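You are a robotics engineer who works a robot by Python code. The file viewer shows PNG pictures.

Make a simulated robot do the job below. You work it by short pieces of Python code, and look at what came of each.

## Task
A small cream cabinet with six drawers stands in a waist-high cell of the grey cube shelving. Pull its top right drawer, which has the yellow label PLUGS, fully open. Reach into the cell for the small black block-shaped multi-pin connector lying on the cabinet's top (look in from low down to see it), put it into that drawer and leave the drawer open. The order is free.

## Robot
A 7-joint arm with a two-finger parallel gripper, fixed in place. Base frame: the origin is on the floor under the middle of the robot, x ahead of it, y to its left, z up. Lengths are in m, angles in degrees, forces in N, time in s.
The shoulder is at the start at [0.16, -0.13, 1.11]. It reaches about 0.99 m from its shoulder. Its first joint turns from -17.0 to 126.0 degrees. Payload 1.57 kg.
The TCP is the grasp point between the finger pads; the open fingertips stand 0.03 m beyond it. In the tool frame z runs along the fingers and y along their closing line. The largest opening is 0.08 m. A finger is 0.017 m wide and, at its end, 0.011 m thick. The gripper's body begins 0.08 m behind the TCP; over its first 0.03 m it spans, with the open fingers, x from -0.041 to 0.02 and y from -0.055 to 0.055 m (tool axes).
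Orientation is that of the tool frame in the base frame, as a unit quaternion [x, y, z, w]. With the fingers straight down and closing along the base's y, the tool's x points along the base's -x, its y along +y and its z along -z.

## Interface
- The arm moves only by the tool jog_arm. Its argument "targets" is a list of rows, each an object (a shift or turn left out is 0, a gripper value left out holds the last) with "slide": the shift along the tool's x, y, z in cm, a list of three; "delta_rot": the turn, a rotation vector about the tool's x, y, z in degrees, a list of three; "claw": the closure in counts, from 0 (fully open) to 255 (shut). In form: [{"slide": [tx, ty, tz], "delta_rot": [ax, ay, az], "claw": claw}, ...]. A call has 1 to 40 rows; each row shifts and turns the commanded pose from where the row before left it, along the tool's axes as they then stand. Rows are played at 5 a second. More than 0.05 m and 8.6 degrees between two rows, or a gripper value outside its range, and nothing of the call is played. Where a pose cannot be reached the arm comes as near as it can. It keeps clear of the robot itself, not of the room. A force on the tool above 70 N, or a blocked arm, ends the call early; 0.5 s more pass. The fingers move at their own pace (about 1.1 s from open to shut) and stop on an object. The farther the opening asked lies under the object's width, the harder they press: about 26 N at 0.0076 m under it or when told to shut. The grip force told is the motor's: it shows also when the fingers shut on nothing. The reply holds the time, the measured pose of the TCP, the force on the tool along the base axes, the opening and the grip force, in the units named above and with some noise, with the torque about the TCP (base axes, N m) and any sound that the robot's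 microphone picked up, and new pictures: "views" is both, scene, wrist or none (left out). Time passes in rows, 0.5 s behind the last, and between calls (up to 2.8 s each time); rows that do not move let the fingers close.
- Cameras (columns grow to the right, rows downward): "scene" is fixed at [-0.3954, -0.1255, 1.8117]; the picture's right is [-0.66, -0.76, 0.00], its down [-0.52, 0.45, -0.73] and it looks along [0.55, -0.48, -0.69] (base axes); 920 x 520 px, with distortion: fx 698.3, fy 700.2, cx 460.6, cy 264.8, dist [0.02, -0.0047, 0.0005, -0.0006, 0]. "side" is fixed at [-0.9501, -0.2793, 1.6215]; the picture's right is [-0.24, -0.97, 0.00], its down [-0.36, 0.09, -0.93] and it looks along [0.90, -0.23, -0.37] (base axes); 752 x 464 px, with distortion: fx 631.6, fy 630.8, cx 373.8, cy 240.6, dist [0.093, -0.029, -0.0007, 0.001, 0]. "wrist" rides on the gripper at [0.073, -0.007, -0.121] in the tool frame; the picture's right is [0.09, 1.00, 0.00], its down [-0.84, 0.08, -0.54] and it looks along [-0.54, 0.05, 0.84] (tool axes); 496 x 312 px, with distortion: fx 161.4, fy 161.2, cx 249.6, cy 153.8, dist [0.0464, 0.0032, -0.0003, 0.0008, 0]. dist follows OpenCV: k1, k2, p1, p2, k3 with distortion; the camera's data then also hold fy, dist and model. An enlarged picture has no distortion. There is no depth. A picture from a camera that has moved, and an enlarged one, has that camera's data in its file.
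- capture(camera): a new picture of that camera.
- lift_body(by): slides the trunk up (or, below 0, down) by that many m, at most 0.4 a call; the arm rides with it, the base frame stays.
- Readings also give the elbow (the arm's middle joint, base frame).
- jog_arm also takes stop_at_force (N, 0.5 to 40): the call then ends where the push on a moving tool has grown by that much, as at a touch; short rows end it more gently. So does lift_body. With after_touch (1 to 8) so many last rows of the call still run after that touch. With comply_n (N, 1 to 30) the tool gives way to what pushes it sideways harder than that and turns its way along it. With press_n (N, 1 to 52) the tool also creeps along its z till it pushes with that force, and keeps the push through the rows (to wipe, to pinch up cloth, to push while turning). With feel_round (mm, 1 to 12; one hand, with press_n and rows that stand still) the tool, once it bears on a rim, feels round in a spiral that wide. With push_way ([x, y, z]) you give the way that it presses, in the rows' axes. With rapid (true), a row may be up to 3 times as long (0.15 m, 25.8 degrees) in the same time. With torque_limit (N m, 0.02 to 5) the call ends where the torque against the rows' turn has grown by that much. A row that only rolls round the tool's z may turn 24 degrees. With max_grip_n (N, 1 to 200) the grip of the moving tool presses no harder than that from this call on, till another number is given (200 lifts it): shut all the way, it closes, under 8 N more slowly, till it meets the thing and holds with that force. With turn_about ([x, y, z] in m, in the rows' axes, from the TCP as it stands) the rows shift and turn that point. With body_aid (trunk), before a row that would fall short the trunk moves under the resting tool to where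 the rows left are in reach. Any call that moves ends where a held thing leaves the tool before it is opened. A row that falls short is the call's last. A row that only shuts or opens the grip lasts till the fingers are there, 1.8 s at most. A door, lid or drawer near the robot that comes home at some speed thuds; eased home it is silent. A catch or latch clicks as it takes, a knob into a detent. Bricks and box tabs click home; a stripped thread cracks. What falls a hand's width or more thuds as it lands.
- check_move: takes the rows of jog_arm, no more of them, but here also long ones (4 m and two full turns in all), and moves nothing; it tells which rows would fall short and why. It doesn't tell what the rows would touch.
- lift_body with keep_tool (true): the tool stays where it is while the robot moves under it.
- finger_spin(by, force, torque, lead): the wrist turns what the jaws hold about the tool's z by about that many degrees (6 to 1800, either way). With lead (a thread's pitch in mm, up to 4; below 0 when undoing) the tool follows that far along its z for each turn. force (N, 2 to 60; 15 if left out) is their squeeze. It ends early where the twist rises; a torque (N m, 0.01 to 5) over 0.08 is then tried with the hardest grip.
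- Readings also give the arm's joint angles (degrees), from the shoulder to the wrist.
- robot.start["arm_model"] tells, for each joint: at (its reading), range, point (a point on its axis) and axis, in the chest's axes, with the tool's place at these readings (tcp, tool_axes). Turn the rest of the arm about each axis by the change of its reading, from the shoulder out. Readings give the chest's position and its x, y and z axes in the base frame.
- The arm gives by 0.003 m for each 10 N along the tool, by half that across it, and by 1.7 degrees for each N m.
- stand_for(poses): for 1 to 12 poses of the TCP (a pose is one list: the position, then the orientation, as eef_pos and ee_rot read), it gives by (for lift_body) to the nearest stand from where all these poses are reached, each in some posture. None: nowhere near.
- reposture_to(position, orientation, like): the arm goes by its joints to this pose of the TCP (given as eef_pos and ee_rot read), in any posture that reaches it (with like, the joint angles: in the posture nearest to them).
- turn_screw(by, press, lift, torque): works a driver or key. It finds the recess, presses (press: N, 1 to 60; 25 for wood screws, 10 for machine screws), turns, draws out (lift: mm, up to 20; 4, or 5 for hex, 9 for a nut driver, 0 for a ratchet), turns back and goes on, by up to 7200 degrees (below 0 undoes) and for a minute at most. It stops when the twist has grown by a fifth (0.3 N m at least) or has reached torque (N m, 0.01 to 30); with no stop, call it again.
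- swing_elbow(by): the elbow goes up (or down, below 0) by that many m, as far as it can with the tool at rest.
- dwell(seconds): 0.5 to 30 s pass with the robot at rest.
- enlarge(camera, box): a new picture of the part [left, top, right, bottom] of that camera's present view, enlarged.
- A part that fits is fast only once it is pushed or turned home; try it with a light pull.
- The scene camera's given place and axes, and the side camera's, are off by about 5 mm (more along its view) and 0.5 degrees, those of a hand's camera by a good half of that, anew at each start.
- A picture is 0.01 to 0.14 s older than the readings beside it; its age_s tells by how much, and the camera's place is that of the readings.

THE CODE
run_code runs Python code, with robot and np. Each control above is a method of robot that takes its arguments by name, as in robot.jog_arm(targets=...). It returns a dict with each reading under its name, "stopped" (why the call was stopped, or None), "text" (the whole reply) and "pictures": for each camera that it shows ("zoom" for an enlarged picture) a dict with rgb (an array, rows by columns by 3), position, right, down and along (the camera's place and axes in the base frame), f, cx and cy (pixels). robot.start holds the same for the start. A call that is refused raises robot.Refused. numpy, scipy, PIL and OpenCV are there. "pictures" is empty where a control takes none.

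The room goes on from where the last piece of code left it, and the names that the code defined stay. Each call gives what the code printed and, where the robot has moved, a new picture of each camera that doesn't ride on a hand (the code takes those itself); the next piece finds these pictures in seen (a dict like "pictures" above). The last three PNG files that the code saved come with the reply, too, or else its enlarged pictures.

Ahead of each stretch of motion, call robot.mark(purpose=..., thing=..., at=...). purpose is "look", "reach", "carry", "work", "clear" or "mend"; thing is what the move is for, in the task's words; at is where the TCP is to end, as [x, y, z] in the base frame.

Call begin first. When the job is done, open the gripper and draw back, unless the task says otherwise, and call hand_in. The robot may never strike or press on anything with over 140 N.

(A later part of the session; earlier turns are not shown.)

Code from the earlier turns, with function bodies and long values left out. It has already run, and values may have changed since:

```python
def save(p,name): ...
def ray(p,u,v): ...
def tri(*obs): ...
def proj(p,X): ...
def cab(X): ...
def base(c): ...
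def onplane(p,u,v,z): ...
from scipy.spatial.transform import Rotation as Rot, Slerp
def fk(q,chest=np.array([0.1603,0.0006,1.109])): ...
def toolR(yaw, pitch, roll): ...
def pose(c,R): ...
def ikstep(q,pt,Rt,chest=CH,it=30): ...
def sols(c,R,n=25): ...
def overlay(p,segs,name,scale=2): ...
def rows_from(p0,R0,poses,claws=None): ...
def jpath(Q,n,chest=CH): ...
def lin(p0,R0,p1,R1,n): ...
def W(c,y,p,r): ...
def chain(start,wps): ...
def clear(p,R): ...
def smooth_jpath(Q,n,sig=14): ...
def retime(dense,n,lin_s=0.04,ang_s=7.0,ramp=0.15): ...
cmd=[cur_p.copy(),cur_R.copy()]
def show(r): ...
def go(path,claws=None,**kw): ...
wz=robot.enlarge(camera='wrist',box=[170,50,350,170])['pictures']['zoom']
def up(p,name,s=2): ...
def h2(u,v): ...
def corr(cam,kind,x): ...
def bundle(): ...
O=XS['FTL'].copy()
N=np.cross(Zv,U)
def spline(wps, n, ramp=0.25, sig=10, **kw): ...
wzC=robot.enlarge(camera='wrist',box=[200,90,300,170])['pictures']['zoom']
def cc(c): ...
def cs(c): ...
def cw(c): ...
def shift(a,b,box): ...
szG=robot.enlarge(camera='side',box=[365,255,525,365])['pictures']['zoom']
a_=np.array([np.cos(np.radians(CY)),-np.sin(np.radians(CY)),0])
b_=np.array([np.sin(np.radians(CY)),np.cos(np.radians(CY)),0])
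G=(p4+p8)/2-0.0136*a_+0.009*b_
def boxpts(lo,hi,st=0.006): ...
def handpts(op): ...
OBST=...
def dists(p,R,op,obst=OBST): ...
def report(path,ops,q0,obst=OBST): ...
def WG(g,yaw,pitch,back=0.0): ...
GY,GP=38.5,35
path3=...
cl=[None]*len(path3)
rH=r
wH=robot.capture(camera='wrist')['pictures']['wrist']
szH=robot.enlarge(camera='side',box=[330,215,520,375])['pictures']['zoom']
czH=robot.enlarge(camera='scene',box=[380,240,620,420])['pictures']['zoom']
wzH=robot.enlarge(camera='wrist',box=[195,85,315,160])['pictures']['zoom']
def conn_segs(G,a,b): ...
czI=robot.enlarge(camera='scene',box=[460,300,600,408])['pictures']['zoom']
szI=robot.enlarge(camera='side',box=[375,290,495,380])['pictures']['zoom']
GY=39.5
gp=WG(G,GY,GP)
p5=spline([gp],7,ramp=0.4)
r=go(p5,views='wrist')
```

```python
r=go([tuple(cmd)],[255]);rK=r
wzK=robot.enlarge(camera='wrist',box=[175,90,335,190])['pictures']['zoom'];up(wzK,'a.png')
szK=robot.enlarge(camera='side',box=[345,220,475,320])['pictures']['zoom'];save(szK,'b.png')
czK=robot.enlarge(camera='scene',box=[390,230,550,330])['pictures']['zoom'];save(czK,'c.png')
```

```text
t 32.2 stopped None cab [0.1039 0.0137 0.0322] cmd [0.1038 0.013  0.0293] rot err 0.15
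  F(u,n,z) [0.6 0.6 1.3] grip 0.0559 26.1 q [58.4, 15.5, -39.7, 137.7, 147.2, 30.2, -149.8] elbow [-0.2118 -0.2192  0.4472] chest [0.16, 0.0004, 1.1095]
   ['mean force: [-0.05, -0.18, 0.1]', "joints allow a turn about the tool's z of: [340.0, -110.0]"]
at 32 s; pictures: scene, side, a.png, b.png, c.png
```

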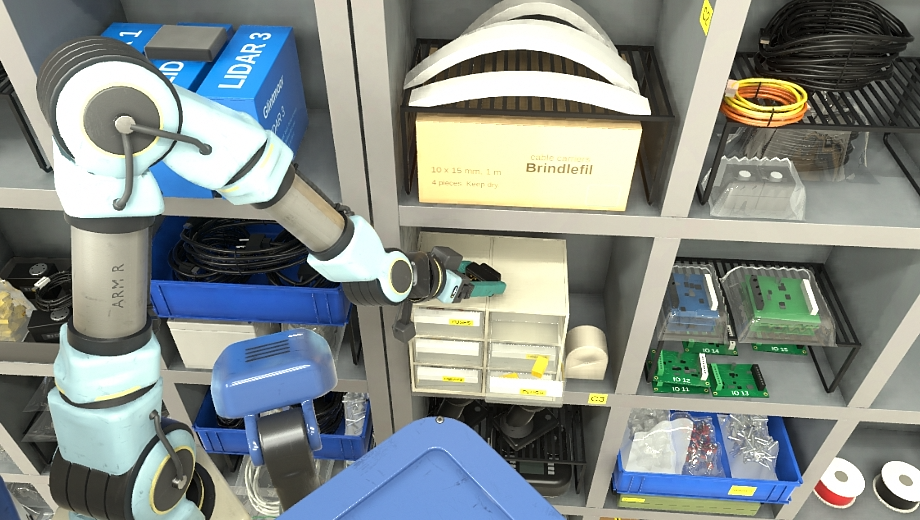

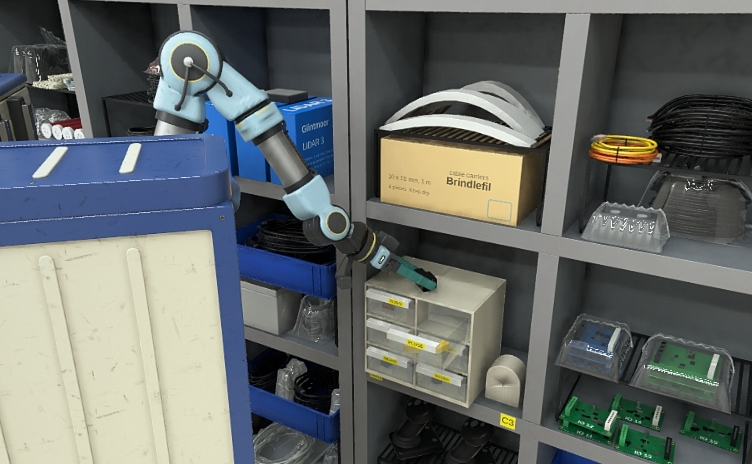

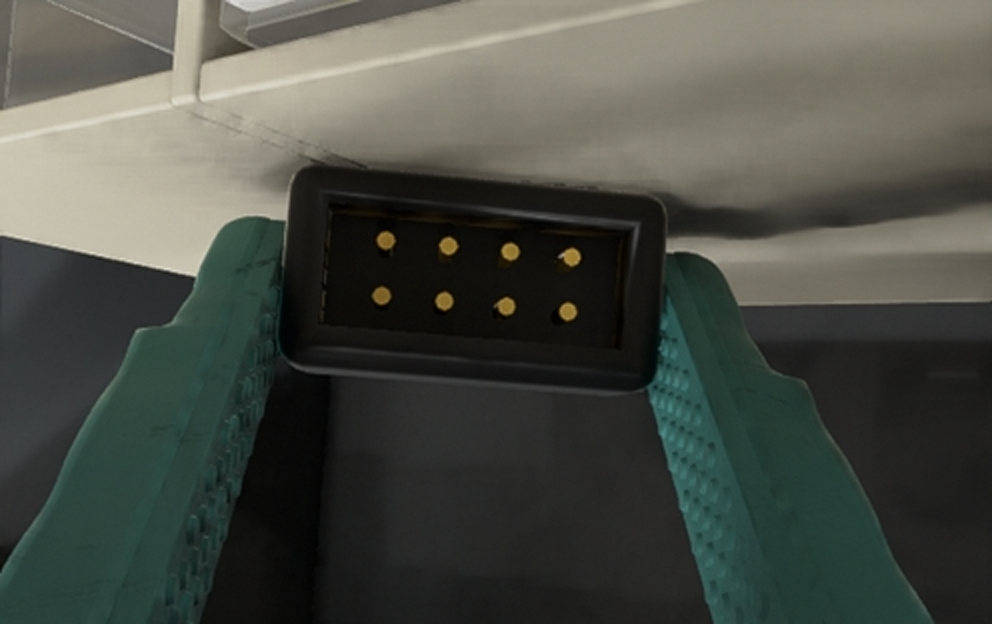

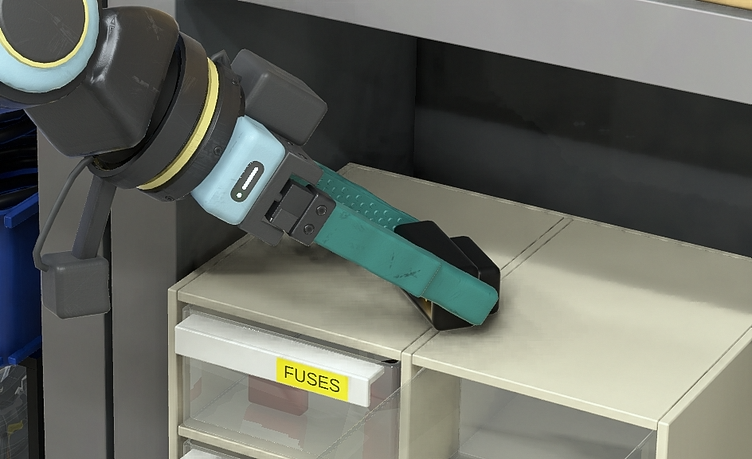

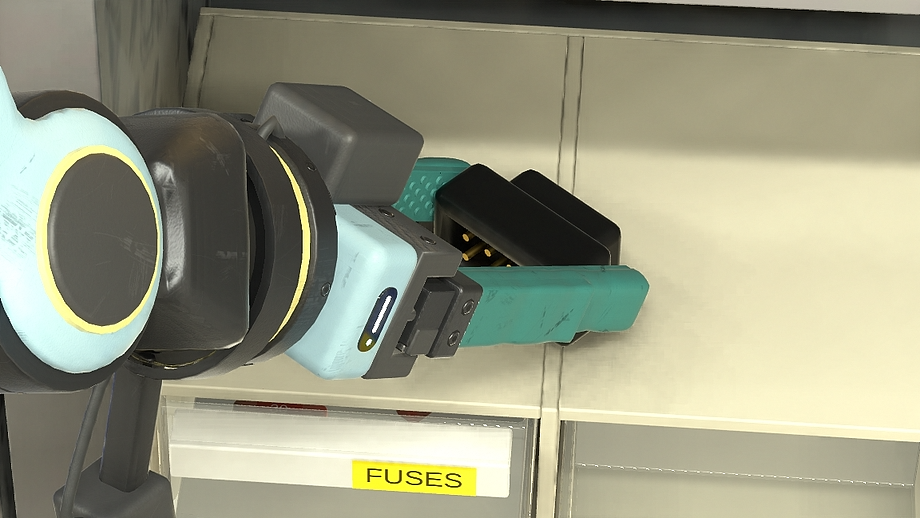

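```python
def cam_tcp(c):
    # TCP implied by the wrist camera's reported place
    w0=robot.start['pictures']['wrist'];R0=Rot.from_quat(robot.start['ee_rot']).as_matrix()
    A0=np.column_stack([w0['right'],w0['down'],w0['along']]);t=A0.T@(R0@-np.array([0.073,-0.007,-0.121]))
    return c['position']+np.column_stack([c['right'],c['down'],c['along']])@t
print('cam tcp',cab(cam_tcp(wzK)),cab(cam_tcp(wzH)),cab(cam_tcp(wzC)))
Xt,e=tri((cc(czK),640,303),(cs(szK),491,310));print('right tip outer',cab(Xt),e,'expected',cab(cmd[0]+cmd[1]@np.array([0,-0.037,0.03])))
gp=(cmd[0].copy(),cmd[1].copy())
aa=np.array([np.cos(np.radians(GY)),-np.sin(np.radians(GY)),0]);bb=np.array([np.sin(np.radians(GY)),np.cos(np.radians(GY)),0])
cp=np.vstack([boxpts([-.028,-.0102,0],[.028,.0102,.03],0.004),boxpts([-.021,.0102,.004],[.021,.0245,.026],0.004)])
CONN=np.array([gp[1].T@(base(np.array([G[0],G[1],0])+x*aa+y*bb+[0,0,z])-gp[0]) for x,y,z in cp])
_hp=handpts
def handpts(op):
    d=_hp(op)
    if HELD:d['conn']=CONN
    return d
HELD=True
OB2={k:OBST[k] for k in('wall','ceil','handle','lhandle')}
OB2.update({'top':([0.001,-0.026,-0.005],[0.247,0.147,0.0]),'cabL':([0.001,-0.024,-0.216],[0.127,0.147,0.0]),'dL':([0.125,-0.146,-0.07],[0.13,0.016,-0.005]),'dR':([0.2355,-0.146,-0.07],[0.24,0.016,-0.005]),'dF':([0.125,-0.147,-0.07],[0.24,-0.142,-0.005]),'floor':([0.125,-0.146,-0.071],[0.24,0.016,-0.068]),'y1':([0.193,-0.10,-0.068],[0.219,-0.066,-0.051]),'y2':([0.142,-0.12,-0.068],[0.176,-0.098,-0.051])})
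PY,PP=1.2,43;PU=0.183
wps=[WG(G+[0,-0.004,0.016],GY-1,GP),WG([0.135,-0.02,0.039],27,37),WG([0.176,-0.062,0.038],5,42),WG([PU,-0.067,0.022],PY,PP),WG([PU,-0.060,-0.008],PY,PP),WG([PU,-0.049,-0.028],PY,PP),WG([PU,-0.047,-0.040],PY,PP)]
path6=spline(wps,26,ramp=0.2,sig=8,lin_s=0.02,ang_s=7)
report(path6,[0.056]*26,rK['joint angles'],OB2)
report([WG([PU,-0.047,-0.046],PY,PP)],[0.056],[90,30,-33,114,80,55,-125],OB2)
rows=rows_from(*cmd,path6);print(max(np.linalg.norm(x['slide']) for x in rows),max(np.linalg.norm(x['delta_rot']) for x in rows));print(robot.check_move(targets=rows)['text'])
```

```text
cam tcp [0.1013 0.014  0.0307] [ 0.0809 -0.0193  0.0539] [ 0.1813 -0.0348 -0.0158]
right tip outer [0.1485 0.0079 0.0136] [5.411382976285063e-06, 5.411382976242931e-06] expected [0.148  0.0084 0.0121]
1 [0.104 0.012 0.031] [  59.   15.  -40.  138.  147.   30. -149.] 0.0000 [('conn/top', 0.002), ('conn/cabL', 0.002), ('conn/dL', 0.007)]
2 [0.104 0.011 0.036] [  59.   15.  -39.  138.  145.   30. -149.] 0.0001 [('conn/top', 0.006), ('conn/cabL', 0.006), ('conn/dL', 0.011)]
3 [0.105 0.009 0.041] [  60.   14.  -39.  137.  143.   29. -148.] 0.0000 [('conn/top', 0.012), ('conn/cabL', 0.012), ('body/ceil', 0.014)]
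4 [0.107 0.003 0.046] [  62.   13.  -38.  137.  138.   29. -145.] 0.0000 [('body/ceil', 0.015), ('conn/top', 0.016), ('conn/cabL', 0.016)]
5 [ 0.112 -0.005  0.047] [  66.   12.  -37.  137.  130.   30. -142.] 0.0000 [('conn/top', 0.017), ('conn/cabL', 0.017), ('conn/dL', 0.022)]
6 [ 0.117 -0.013  0.048] [  69.   12.  -37.  136.  124.   32. -139.] 0.0000 [('conn/top', 0.018), ('conn/cabL', 0.018), ('conn/dL', 0.023)]
7 [ 0.121 -0.021  0.049] [  71.   13.  -37.  135.  117.   34. -136.] 0.0000 [('conn/top', 0.019), ('conn/cabL', 0.019), ('conn/dL', 0.024)]
8 [ 0.126 -0.028  0.049] [  74.   13.  -37.  134.  111.   37. -133.] 0.0000 [('conn/top', 0.019), ('conn/cabL', 0.019), ('conn/dL', 0.024)]
9 [ 0.131 -0.035  0.05 ] [  76.   14.  -38.  133.  105.   39. -131.] 0.0000 [('conn/top', 0.019), ('conn/cabL', 0.019), ('conn/dL', 0.024)]
10 [ 0.137 -0.041  0.05 ] [  78.   15.  -38.  131.  100.   42. -129.] 0.0000 [('conn/top', 0.019), ('conn/cabL', 0.019), ('conn/dL', 0.024)]
11 [ 0.143 -0.046  0.05 ] [  79.   16.  -39.  129.   96.   45. -128.] 0.0000 [('conn/top', 0.019), ('conn/cabL', 0.019), ('conn/dL', 0.024)]
12 [ 0.149 -0.051  0.05 ] [  81.   17.  -39.  127.   91.   49. -127.] 0.0000 [('conn/top', 0.019), ('conn/cabL', 0.019), ('conn/dL', 0.024)]
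13 [ 0.155 -0.057  0.05 ] [  83.   19.  -39.  125.   88.   52. -126.] 0.0000 [('conn/top', 0.019), ('conn/cabL', 0.02), ('conn/dL', 0.024)]
14 [ 0.16  -0.062  0.05 ] [  84.   20.  -40.  123.   85.   55. -126.] 0.0000 [('conn/top', 0.02), ('conn/cabL', 0.024), ('conn/dL', 0.025)]
15 [ 0.166 -0.067  0.05 ] [  86.   21.  -40.  121.   82.   58. -126.] 0.0000 [('conn/top', 0.021), ('conn/dL', 0.026), ('fing/dL', 0.029)]
16 [ 0.172 -0.073  0.05 ] [  87.   23.  -40.  119.   79.   61. -126.] 0.0000 [('conn/top', 0.022), ('conn/dL', 0.028), ('fing/dL', 0.029)]
17 [ 0.177 -0.077  0.045] [  89.   25.  -40.  117.   77.   64. -127.] 0.0000 [('conn/top', 0.02), ('fing/dL', 0.025), ('conn/dL', 0.027)]
18 [ 0.181 -0.079  0.036] [  90.   27.  -40.  115.   77.   65. -128.] 0.0000 [('conn/top', 0.017), ('fing/dL', 0.019), ('fing/dR', 0.02)]
19 [ 0.183 -0.078  0.025] [  90.   28.  -39.  115.   78.   66. -130.] 0.0002 [('fing/dR', 0.014), ('fing/dL', 0.014), ('conn/top', 0.015)]
20 [ 0.183 -0.075  0.014] [  91.   29.  -39.  116.   79.   65. -131.] 0.0002 [('conn/top', 0.011), ('fing/dL', 0.012), ('fing/dR', 0.012)]
21 [ 0.183 -0.072  0.003] [  91.   31.  -38.  116.   80.   65. -133.] 0.0002 [('conn/top', 0.007), ('fing/dL', 0.009), ('fing/dR', 0.009)]
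22 [ 0.183 -0.067 -0.007] [  91.   32.  -37.  116.   82.   65. -134.] 0.0002 [('fing/dL', 0.008), ('fing/dR', 0.009), ('conn/top', 0.011)]
23 [ 0.183 -0.064 -0.015] [  91.   33.  -37.  116.   83.   64. -135.] 0.0001 [('conn/y1', 0.007), ('fing/dL', 0.008), ('fing/dR', 0.009)]
24 [ 0.183 -0.062 -0.021] [  91.   33.  -36.  116.   83.   64. -135.] 0.0001 [('conn/y1', 0.004), ('fing/dL', 0.008), ('fing/dR', 0.009)]
25 [ 0.183 -0.061 -0.026] [  91.   34.  -36.  116.   84.   64. -136.] 0.0000 [('conn/y1', 0.005), ('fing/dL', 0.008), ('fing/dR', 0.009)]
26 [ 0.183 -0.06  -0.028] [  91.   34.  -36.  116.   84.   64. -136.] 0.0000 [('conn/y1', 0.006), ('conn/floor', 0.008), ('fing/dL', 0.008)]
1 [ 0.183 -0.06  -0.034] [  95.   33.  -31.  116.   83.   61. -137.] 0.0000 [('conn/floor', 0.002), ('conn/y1', 0.006), ('fing/floor', 0.008)]
1.1306400917188875 2.8381438595339232
every row is in reach
at 32 s; pictures: scene, side
```

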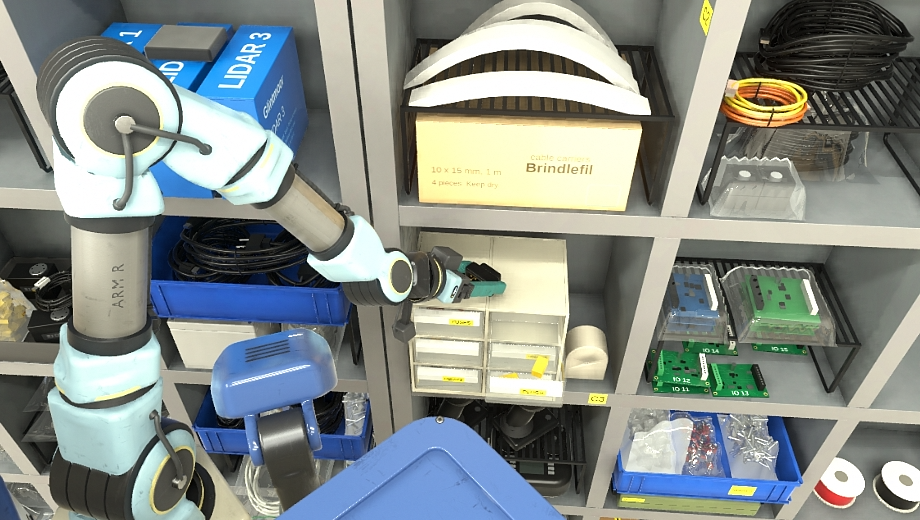

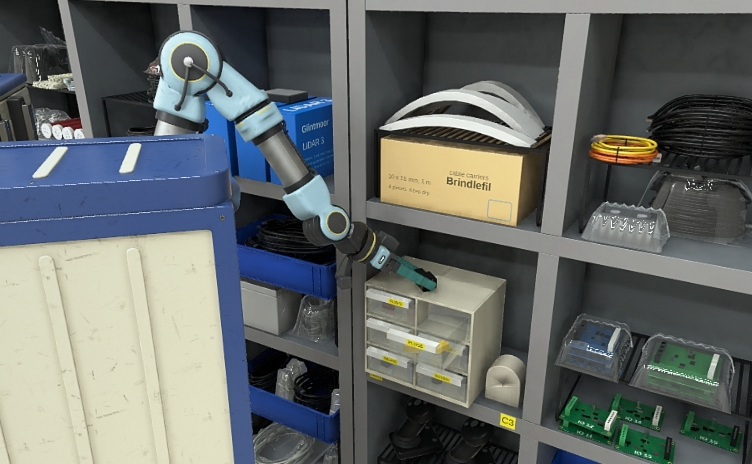

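```python
wps[-2]=WG([PU,-0.047,-0.027],PY,PP);wps[-1]=WG([PU,-0.045,-0.040],PY,PP)
path6=spline(wps,26,ramp=0.2,sig=8,lin_s=0.02,ang_s=7)
print(min(min(dists(p,R,0.056,OB2).values()) for p,R in path6[2:]))
robot.mark(purpose='carry',thing='black multi-pin connector',at=[float(v) for v in WG([PU,-0.045,-0.047],PY,PP)[0]])
r=go(path6);rL=r
wzL=robot.enlarge(camera='wrist',box=[160,70,350,190])['pictures']['zoom'];up(wzL,'a.png')
szL=robot.enlarge(camera='side',box=[375,280,495,370])['pictures']['zoom'];save(szL,'b.png')
czL=robot.enlarge(camera='scene',box=[460,290,600,408])['pictures']['zoom'];save(czL,'c.png')
print('cam tcp',cab(cam_tcp(wzL)))
```

```text
0.006156116262012871
t 37.9 stopped None cab [ 0.1837 -0.0591 -0.0267] cmd [ 0.1827 -0.0582 -0.0277] rot err 0.11
  F(u,n,z) [-0.6 -0.6 -1.3] grip 0.0559 26.2 q [90.9, 33.9, -36.0, 116.3, 84.3, 63.9, -136.0] elbow [-0.0728 -0.1901  0.3811] chest [0.1599, 0.0002, 1.1094]
   ["joints allow a turn about the tool's z of: [300.0, -30.0]"]
cam tcp [ 0.1825 -0.0587 -0.0271]
at 38 s; pictures: scene, side, a.png, b.png, c.png
```

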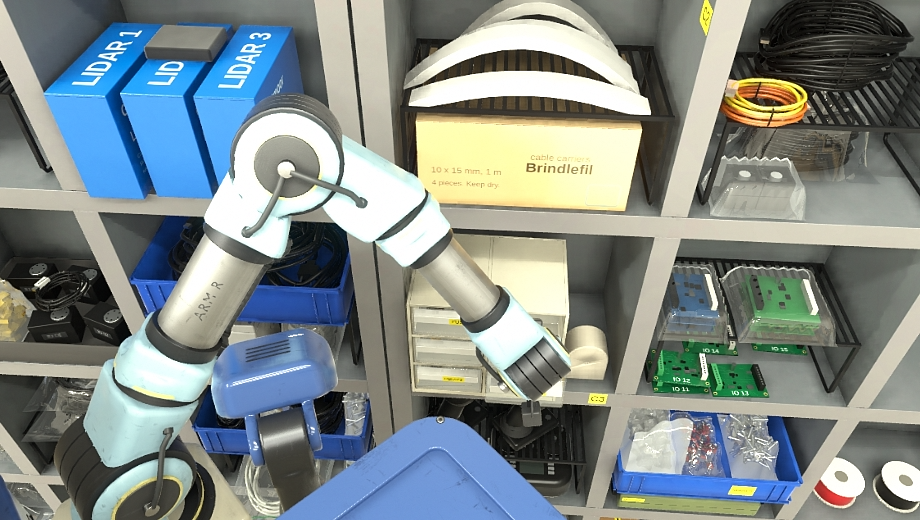

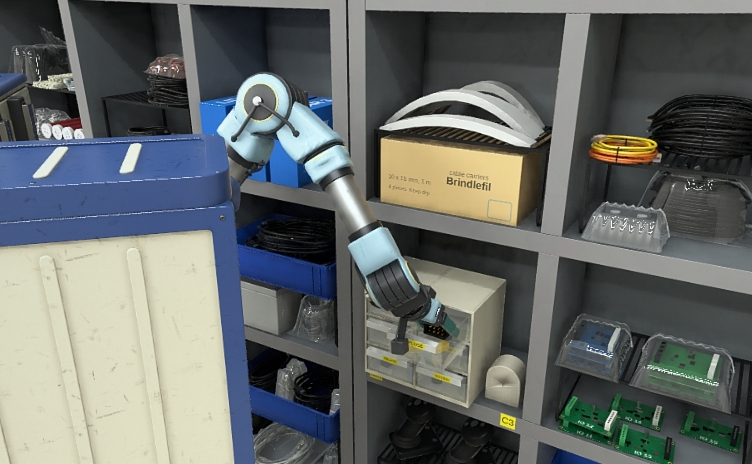

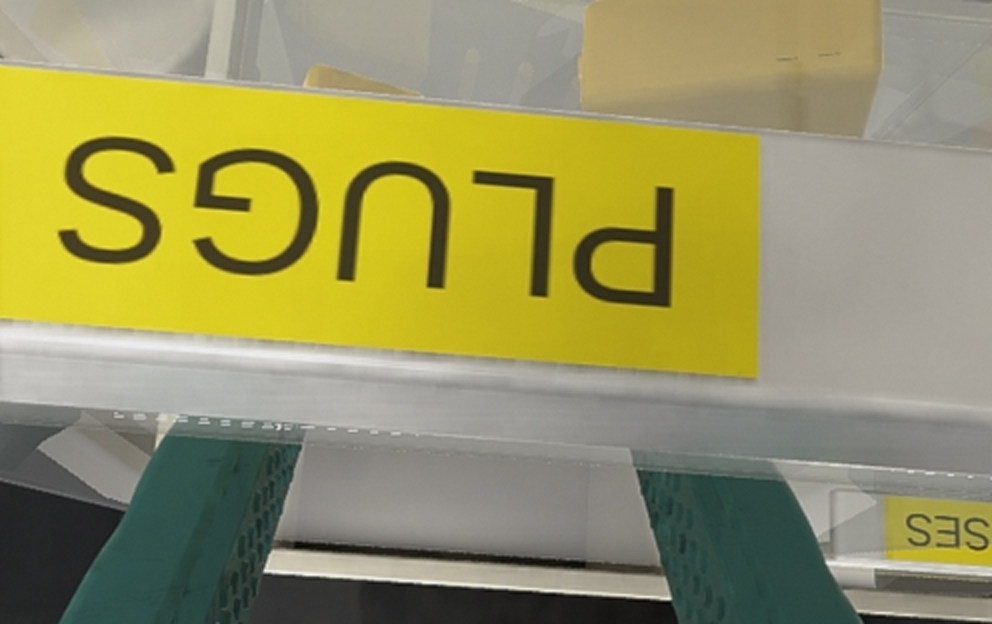

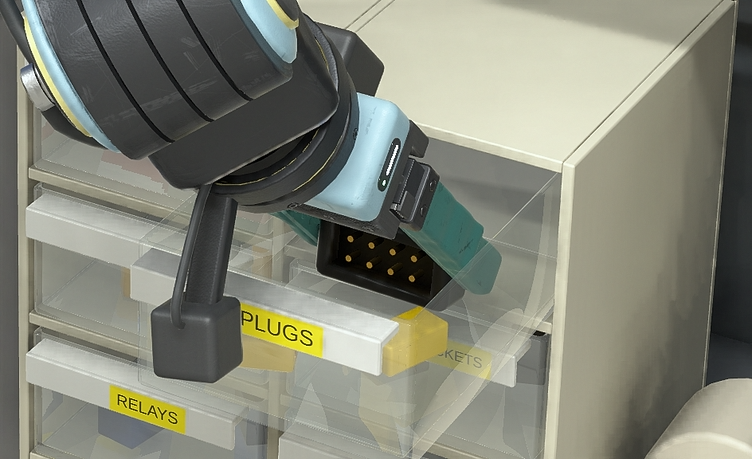

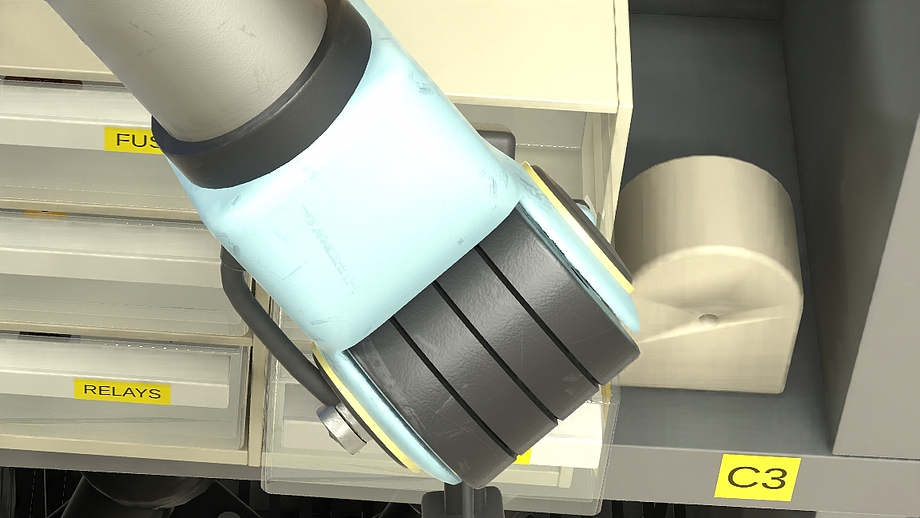

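```python
def on_n(p,u,v,n):
    o,d=ray(p,u,v);return cab(o+d*(n-(o-O)@N)/(d@N))
print('y1 bottom/top',on_n(cw(wzC),*h2(212,280),0.047),on_n(cw(wzC),*h2(289,285),0.047))
print('y2 bottom/top',on_n(cw(wz),*h2(254,200),0.028),on_n(cw(wz),*h2(312,200),0.028))
print('drawer bottom',on_n(cw(wz),*h2(221,300),0.001),'divider top',on_n(cw(wz),*h2(214,300),0.0))
# the held connector's lower right pin, predicted against seen
pin=gp[1].T@(base([0.1168,0.0094,0.0109])-gp[0]);Xp=cmd[0]+cmd[1]@pin
print(cab(Xp),proj(cs(szL),Xp),on_n(cs(szL),412,278,cab(Xp)[1]))
print('lowest',min(cab(cmd[0]+cmd[1]@c)[2] for c in CONN))
d=dists(*WG([PU,-0.045,-0.046],PY,PP),0.064,OB2);print([(k,round(float(d[k]),4)) for k in sorted(d,key=d.get)[:10]])
```

```text
y1 bottom/top [ 0.198   0.047  -0.0641] [ 0.1977  0.047  -0.051 ]
y2 bottom/top [ 0.1499  0.028  -0.0652] [ 0.1485  0.028  -0.05  ]
drawer bottom [ 0.1689  0.001  -0.0688] divider top [ 0.1688  0.     -0.0703]
[ 0.195  -0.0555 -0.0467] [410.3352 276.3638] [ 0.1957 -0.0555 -0.0472]
lowest -0.06023465893588187
[('conn/floor', 0.0018), ('fing/dL', 0.0038), ('fing/dR', 0.0046), ('fing/floor', 0.0076), ('conn/y1', 0.0077), ('body/dL', 0.0084), ('body/dR', 0.0084), ('fing/y1', 0.0087), ('body/dF', 0.0136), ('fing/cabL', 0.0144)]
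at 38 s; pictures: none, as the robot has not moved
```

```python
r=go([WG([PU,-0.045,z],PY,PP) for z in(-0.0415,-0.043,-0.044,-0.0447,-0.0453)],stop_at_force=2.0);rM=r
print(r['text'])
szM=robot.enlarge(camera='side',box=[375,280,495,370])['pictures']['zoom'];save(szM,'b.png')
print('pins',shift(szL,szM,(340,240,425,290)),'plugs label',shift(szL,szM,(255,315,370,365)),'cab corner',shift(szL,szM,(535,135,600,200)))
```

```text
t 39.1 stopped stopped in row 4: the force on the tool changed by as much as was asked; the commanded pose now lies on the row's line, as far along as the tool got cab [ 0.1841 -0.0577 -0.0283] cmd [ 0.1827 -0.0582 -0.033 ] rot err 0.11
  F(u,n,z) [ 0.8 -0.3 -0.2] grip 0.0559 25.7 q [91.0, 34.2, -35.9, 116.1, 84.4, 63.9, -136.1] elbow [-0.0714 -0.1907  0.3807] chest [0.1599, 0.0002, 1.1094]
   ["joints allow a turn about the tool's z of: [300.0, -30.0]", "stopped in row 4: the force on the tool changed by as much as was asked; the commanded pose now lies on the row's line, as far along as the tool got"]
time: 39.1
eef_pos: [0.0456, -0.6562, 1.0164]
ee_rot: [0.359, 0.844, -0.156, 0.367]
wrist_force: [-0.8, -0.4, -0.2]
moment: [-0.02, 0.0, 0.0]
grip_width: 0.0559
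grip_force: 25.7
joint angles: [91.0, 34.2, -35.9, 116.1, 84.4, 63.9, -136.1]
elbow: [0.1322, -0.3815, 1.4254]
joints allow a turn about the tool's z of: [300.0, -30.0]
trunk travel left (down, up): [-0.686, 0.104]
chest position: [0.1599, 0.0002, 1.1094]
chest axes: [[1.0, 0.0, -0.0001], [0.0, 1.0, 0.0004], [0.0001, -0.0004, 1.0]]
stopped in row 4: the force on the tool changed by as much as was asked; the commanded pose now lies on the row's line, as far along as the tool got
pins (2, 4, 0.94) plugs label (0, 0, 0.96) cab corner (0, 0, 1.0)
at 39 s; pictures: scene, side, b.png
```

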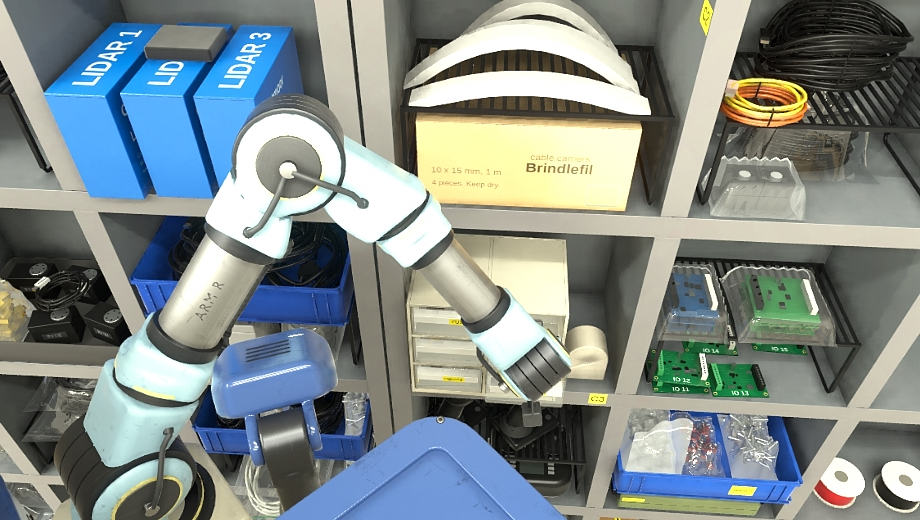

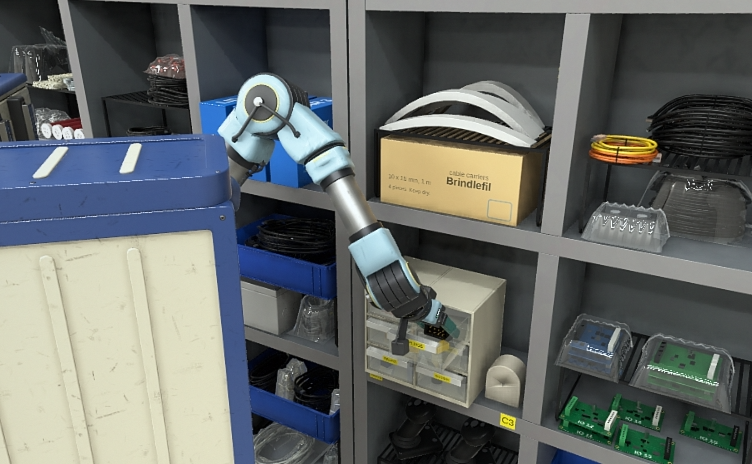

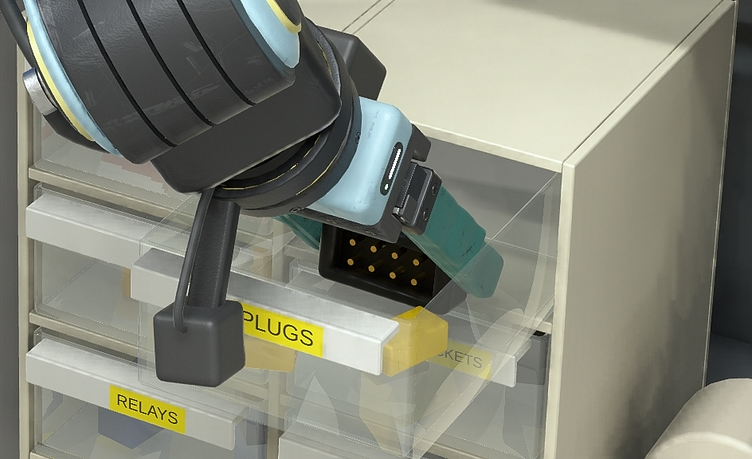

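```python
cmd[0],cmd[1]=WG([PU,-0.045,-0.042],PY,PP)
HELD=False
END=W([PU-0.002,-0.15,0.10],PY,PP,-180)
robot.mark(purpose='clear',thing='black multi-pin connector',at=[float(v) for v in END[0]])
r=go([tuple(cmd)],[53])
szN=robot.enlarge(camera='side',box=[375,280,495,370])['pictures']['zoom'];save(szN,'b.png')
print('pins',shift(szM,szN,(340,240,425,290)),'plugs label',shift(szL,szN,(255,315,370,365)))
path7=spline([END],11,ramp=0.35)
report(path7,[0.063]*11,r['joint angles'],OB2)
print(robot.check_move(targets=rows_from(*cmd,path7))['text'])
```

```text
t 39.8 stopped None cab [ 0.1833 -0.0584 -0.0278] cmd [ 0.1827 -0.0582 -0.0297] rot err 0.11
  F(u,n,z) [-0.8  0.2 -0.7] grip 0.0628 0.0 q [91.0, 34.0, -35.9, 116.3, 84.4, 63.9, -136.2] elbow [-0.0738 -0.1897  0.3821] chest [0.1599, 0.0002, 1.1094]
   ['mean force: [-0.17, 0.17, 0.04]', "joints allow a turn about the tool's z of: [300.0, -30.0]"]
pins (-1, 11, 0.7) plugs label (0, 0, 0.98)
1 [ 0.183 -0.061 -0.026] [  91.   34.  -36.  116.   84.   64. -136.] 0.0000 [('fing/dL', 0.004), ('fing/dR', 0.005), ('fing/y1', 0.013)]
2 [ 0.183 -0.066 -0.018] [  91.   33.  -37.  116.   83.   64. -135.] 0.0001 [('fing/dL', 0.005), ('fing/dR', 0.005), ('fing/y1', 0.015)]
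3 [ 0.182 -0.075 -0.006] [  91.   31.  -38.  116.   81.   65. -134.] 0.0000 [('fing/dL', 0.005), ('fing/dR', 0.005), ('fing/y1', 0.02)]
4 [ 0.182 -0.087  0.011] [  92.   29.  -39.  116.   79.   66. -133.] 0.0000 [('fing/dL', 0.007), ('fing/dR', 0.008), ('fing/top', 0.032)]
5 [ 0.182 -0.098  0.027] [  92.   27.  -40.  116.   76.   67. -131.] 0.0000 [('fing/dL', 0.011), ('fing/dR', 0.012), ('fing/dF', 0.044)]
6 [ 0.182 -0.11   0.043] [  92.   26.  -41.  116.   74.   68. -129.] 0.0000 [('fing/dL', 0.024), ('fing/dR', 0.024), ('fing/dF', 0.048)]
7 [ 0.182 -0.121  0.06 ] [  93.   24.  -42.  115.   71.   70. -128.] 0.0000 [('fing/dL', 0.039), ('fing/dR', 0.04), ('fing/dF', 0.052)]
8 [ 0.181 -0.133  0.076] [  93.   22.  -43.  114.   69.   71. -126.] 0.0000 [('fing/dL', 0.055), ('fing/dR', 0.055), ('fing/dF', 0.059)]
9 [ 0.181 -0.142  0.088] [  93.   21.  -44.  114.   67.   72. -125.] 0.0000 [('fing/dL', 0.067), ('fing/dR', 0.068), ('fing/dF', 0.068)]
10 [ 0.181 -0.147  0.096] [  93.   20.  -45.  113.   66.   73. -124.] 0.0001 [('fing/dL', 0.075), ('fing/dF', 0.075), ('fing/dR', 0.075)]
11 [ 0.181 -0.15   0.1  ] [  94.   20.  -45.  113.   66.   73. -124.] 0.0000 [('fing/dF', 0.079), ('fing/dL', 0.079), ('fing/dR', 0.079)]
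every row is in reach
at 40 s; pictures: scene, side, b.png
```

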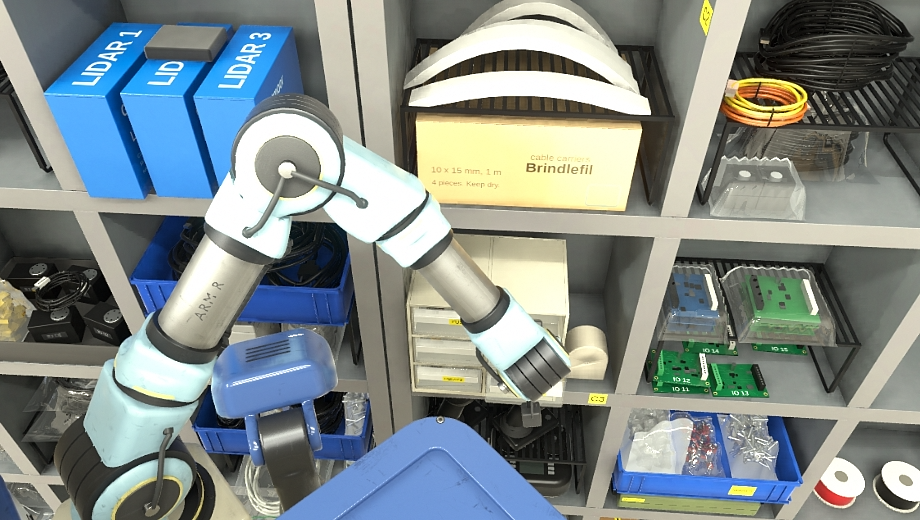

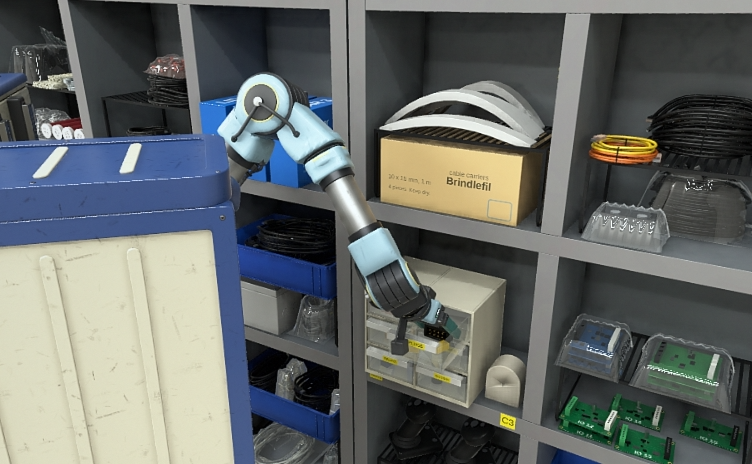

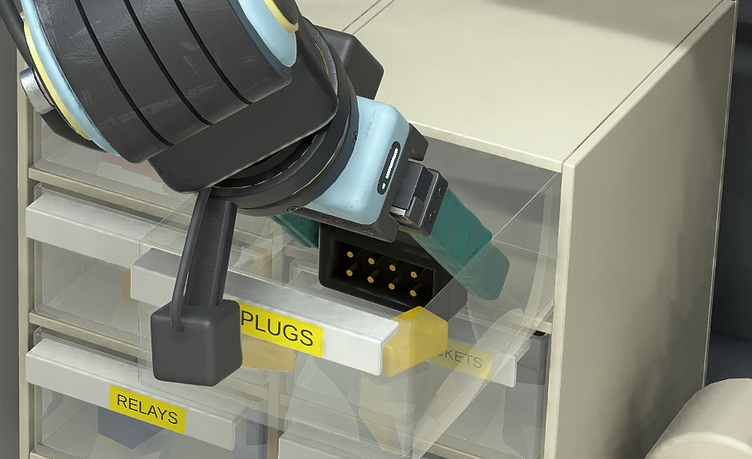

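```python
cl=[None]*11;cl[7]=0
r=go(path7,cl,views='wrist')
up(r['pictures']['wrist'],'a.png')
szO=robot.enlarge(camera='side',box=[375,280,495,370])['pictures']['zoom'];save(szO,'b.png')
print('pins',shift(szN,szO,(340,250,425,300)),'plugs label',shift(szL,szO,(255,315,370,365)),'cab corner',shift(szL,szO,(535,135,600,200)))
szP=robot.enlarge(camera='side',box=[365,255,525,365])['pictures']['zoom']
print('against the end of the pull: plugs',shift(szG,szP,(270,355,350,400)),'cab corner',shift(szG,szP,(470,215,530,270)))
save(robot.enlarge(camera='scene',box=[390,215,630,415])['pictures']['zoom'],'c.png')
```

```text
t 42.3 stopped None cab [ 0.1794 -0.1513  0.1026] cmd [ 0.181 -0.15   0.1  ] rot err 0.20
  F(u,n,z) [-0.2 -0.1  0.2] grip 0.0801 0.0 q [94.3, 19.2, -43.7, 113.2, 65.5, 72.4, -123.6] elbow [-0.1326 -0.266   0.4361] chest [0.1599, 0.0004, 1.1095]
   ["joints allow a turn about the tool's z of: [300.0, -50.0]"]
pins (0, 0, 0.95) plugs label (0, 0, 0.95) cab corner (0, 0, 1.0)
against the end of the pull: plugs (0, 1, 0.83) cab corner (-1, 1, 0.98)
at 42 s; pictures: scene, side, a.png, b.png, c.png
```

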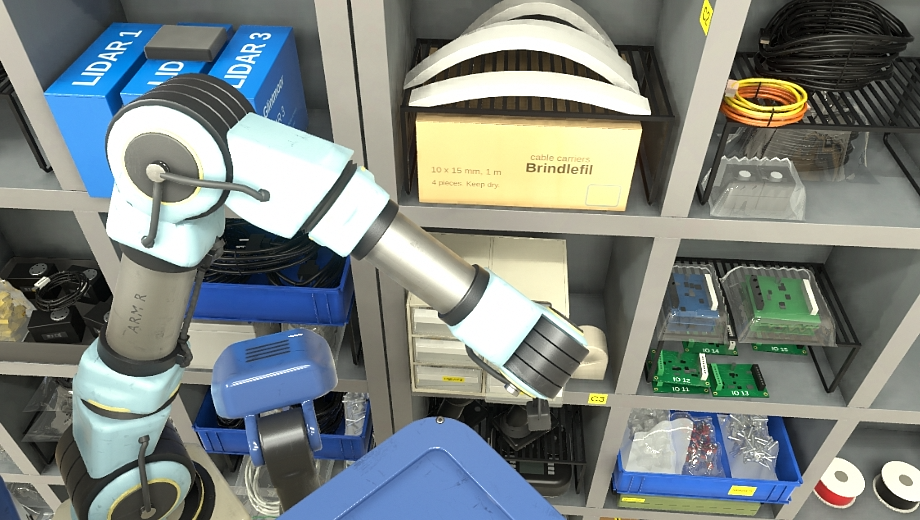

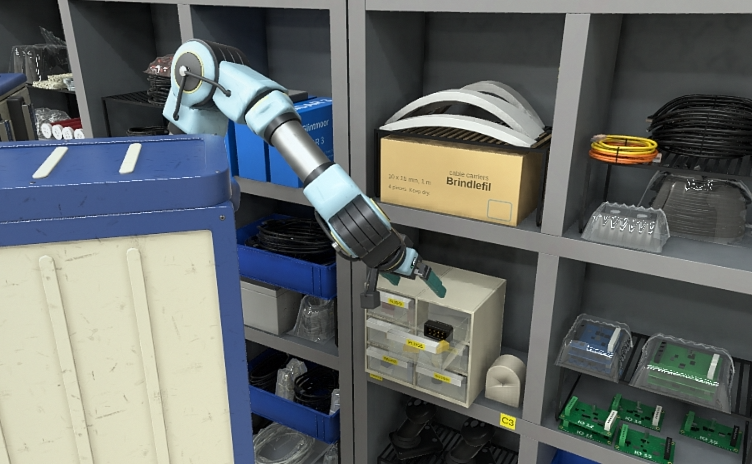

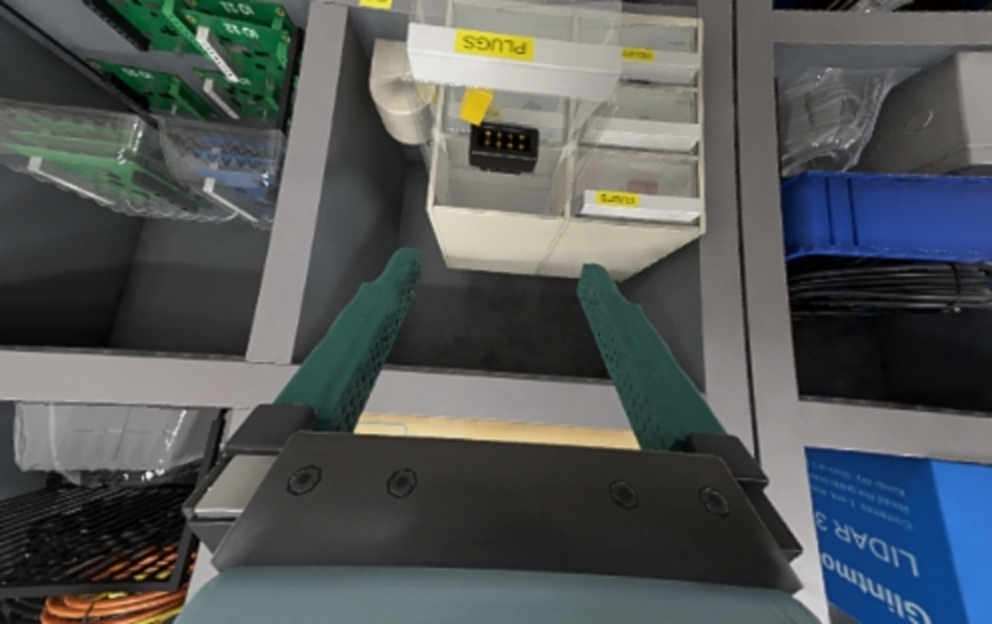

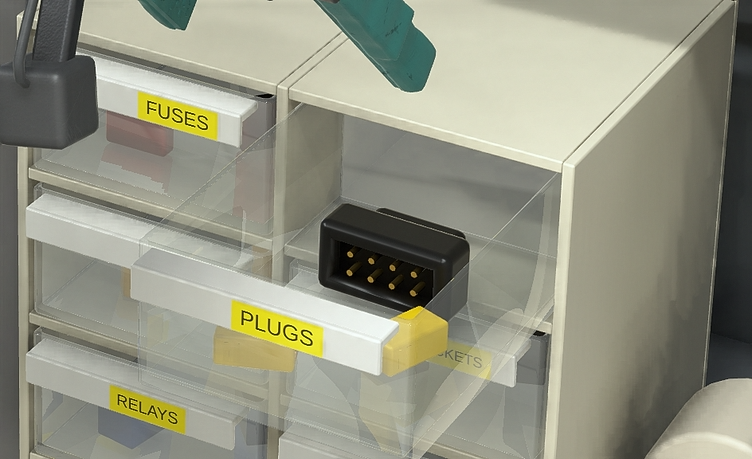

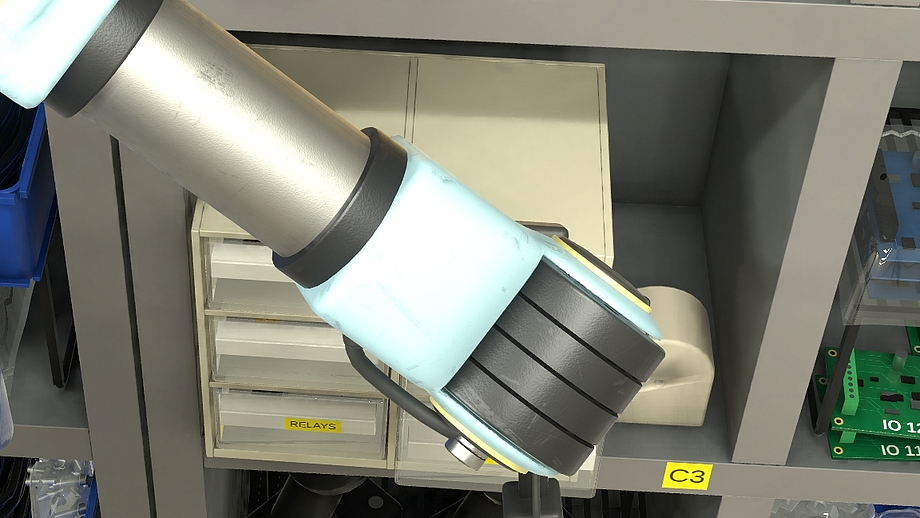

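Request:
hand_in()

```text
Handed in.
```

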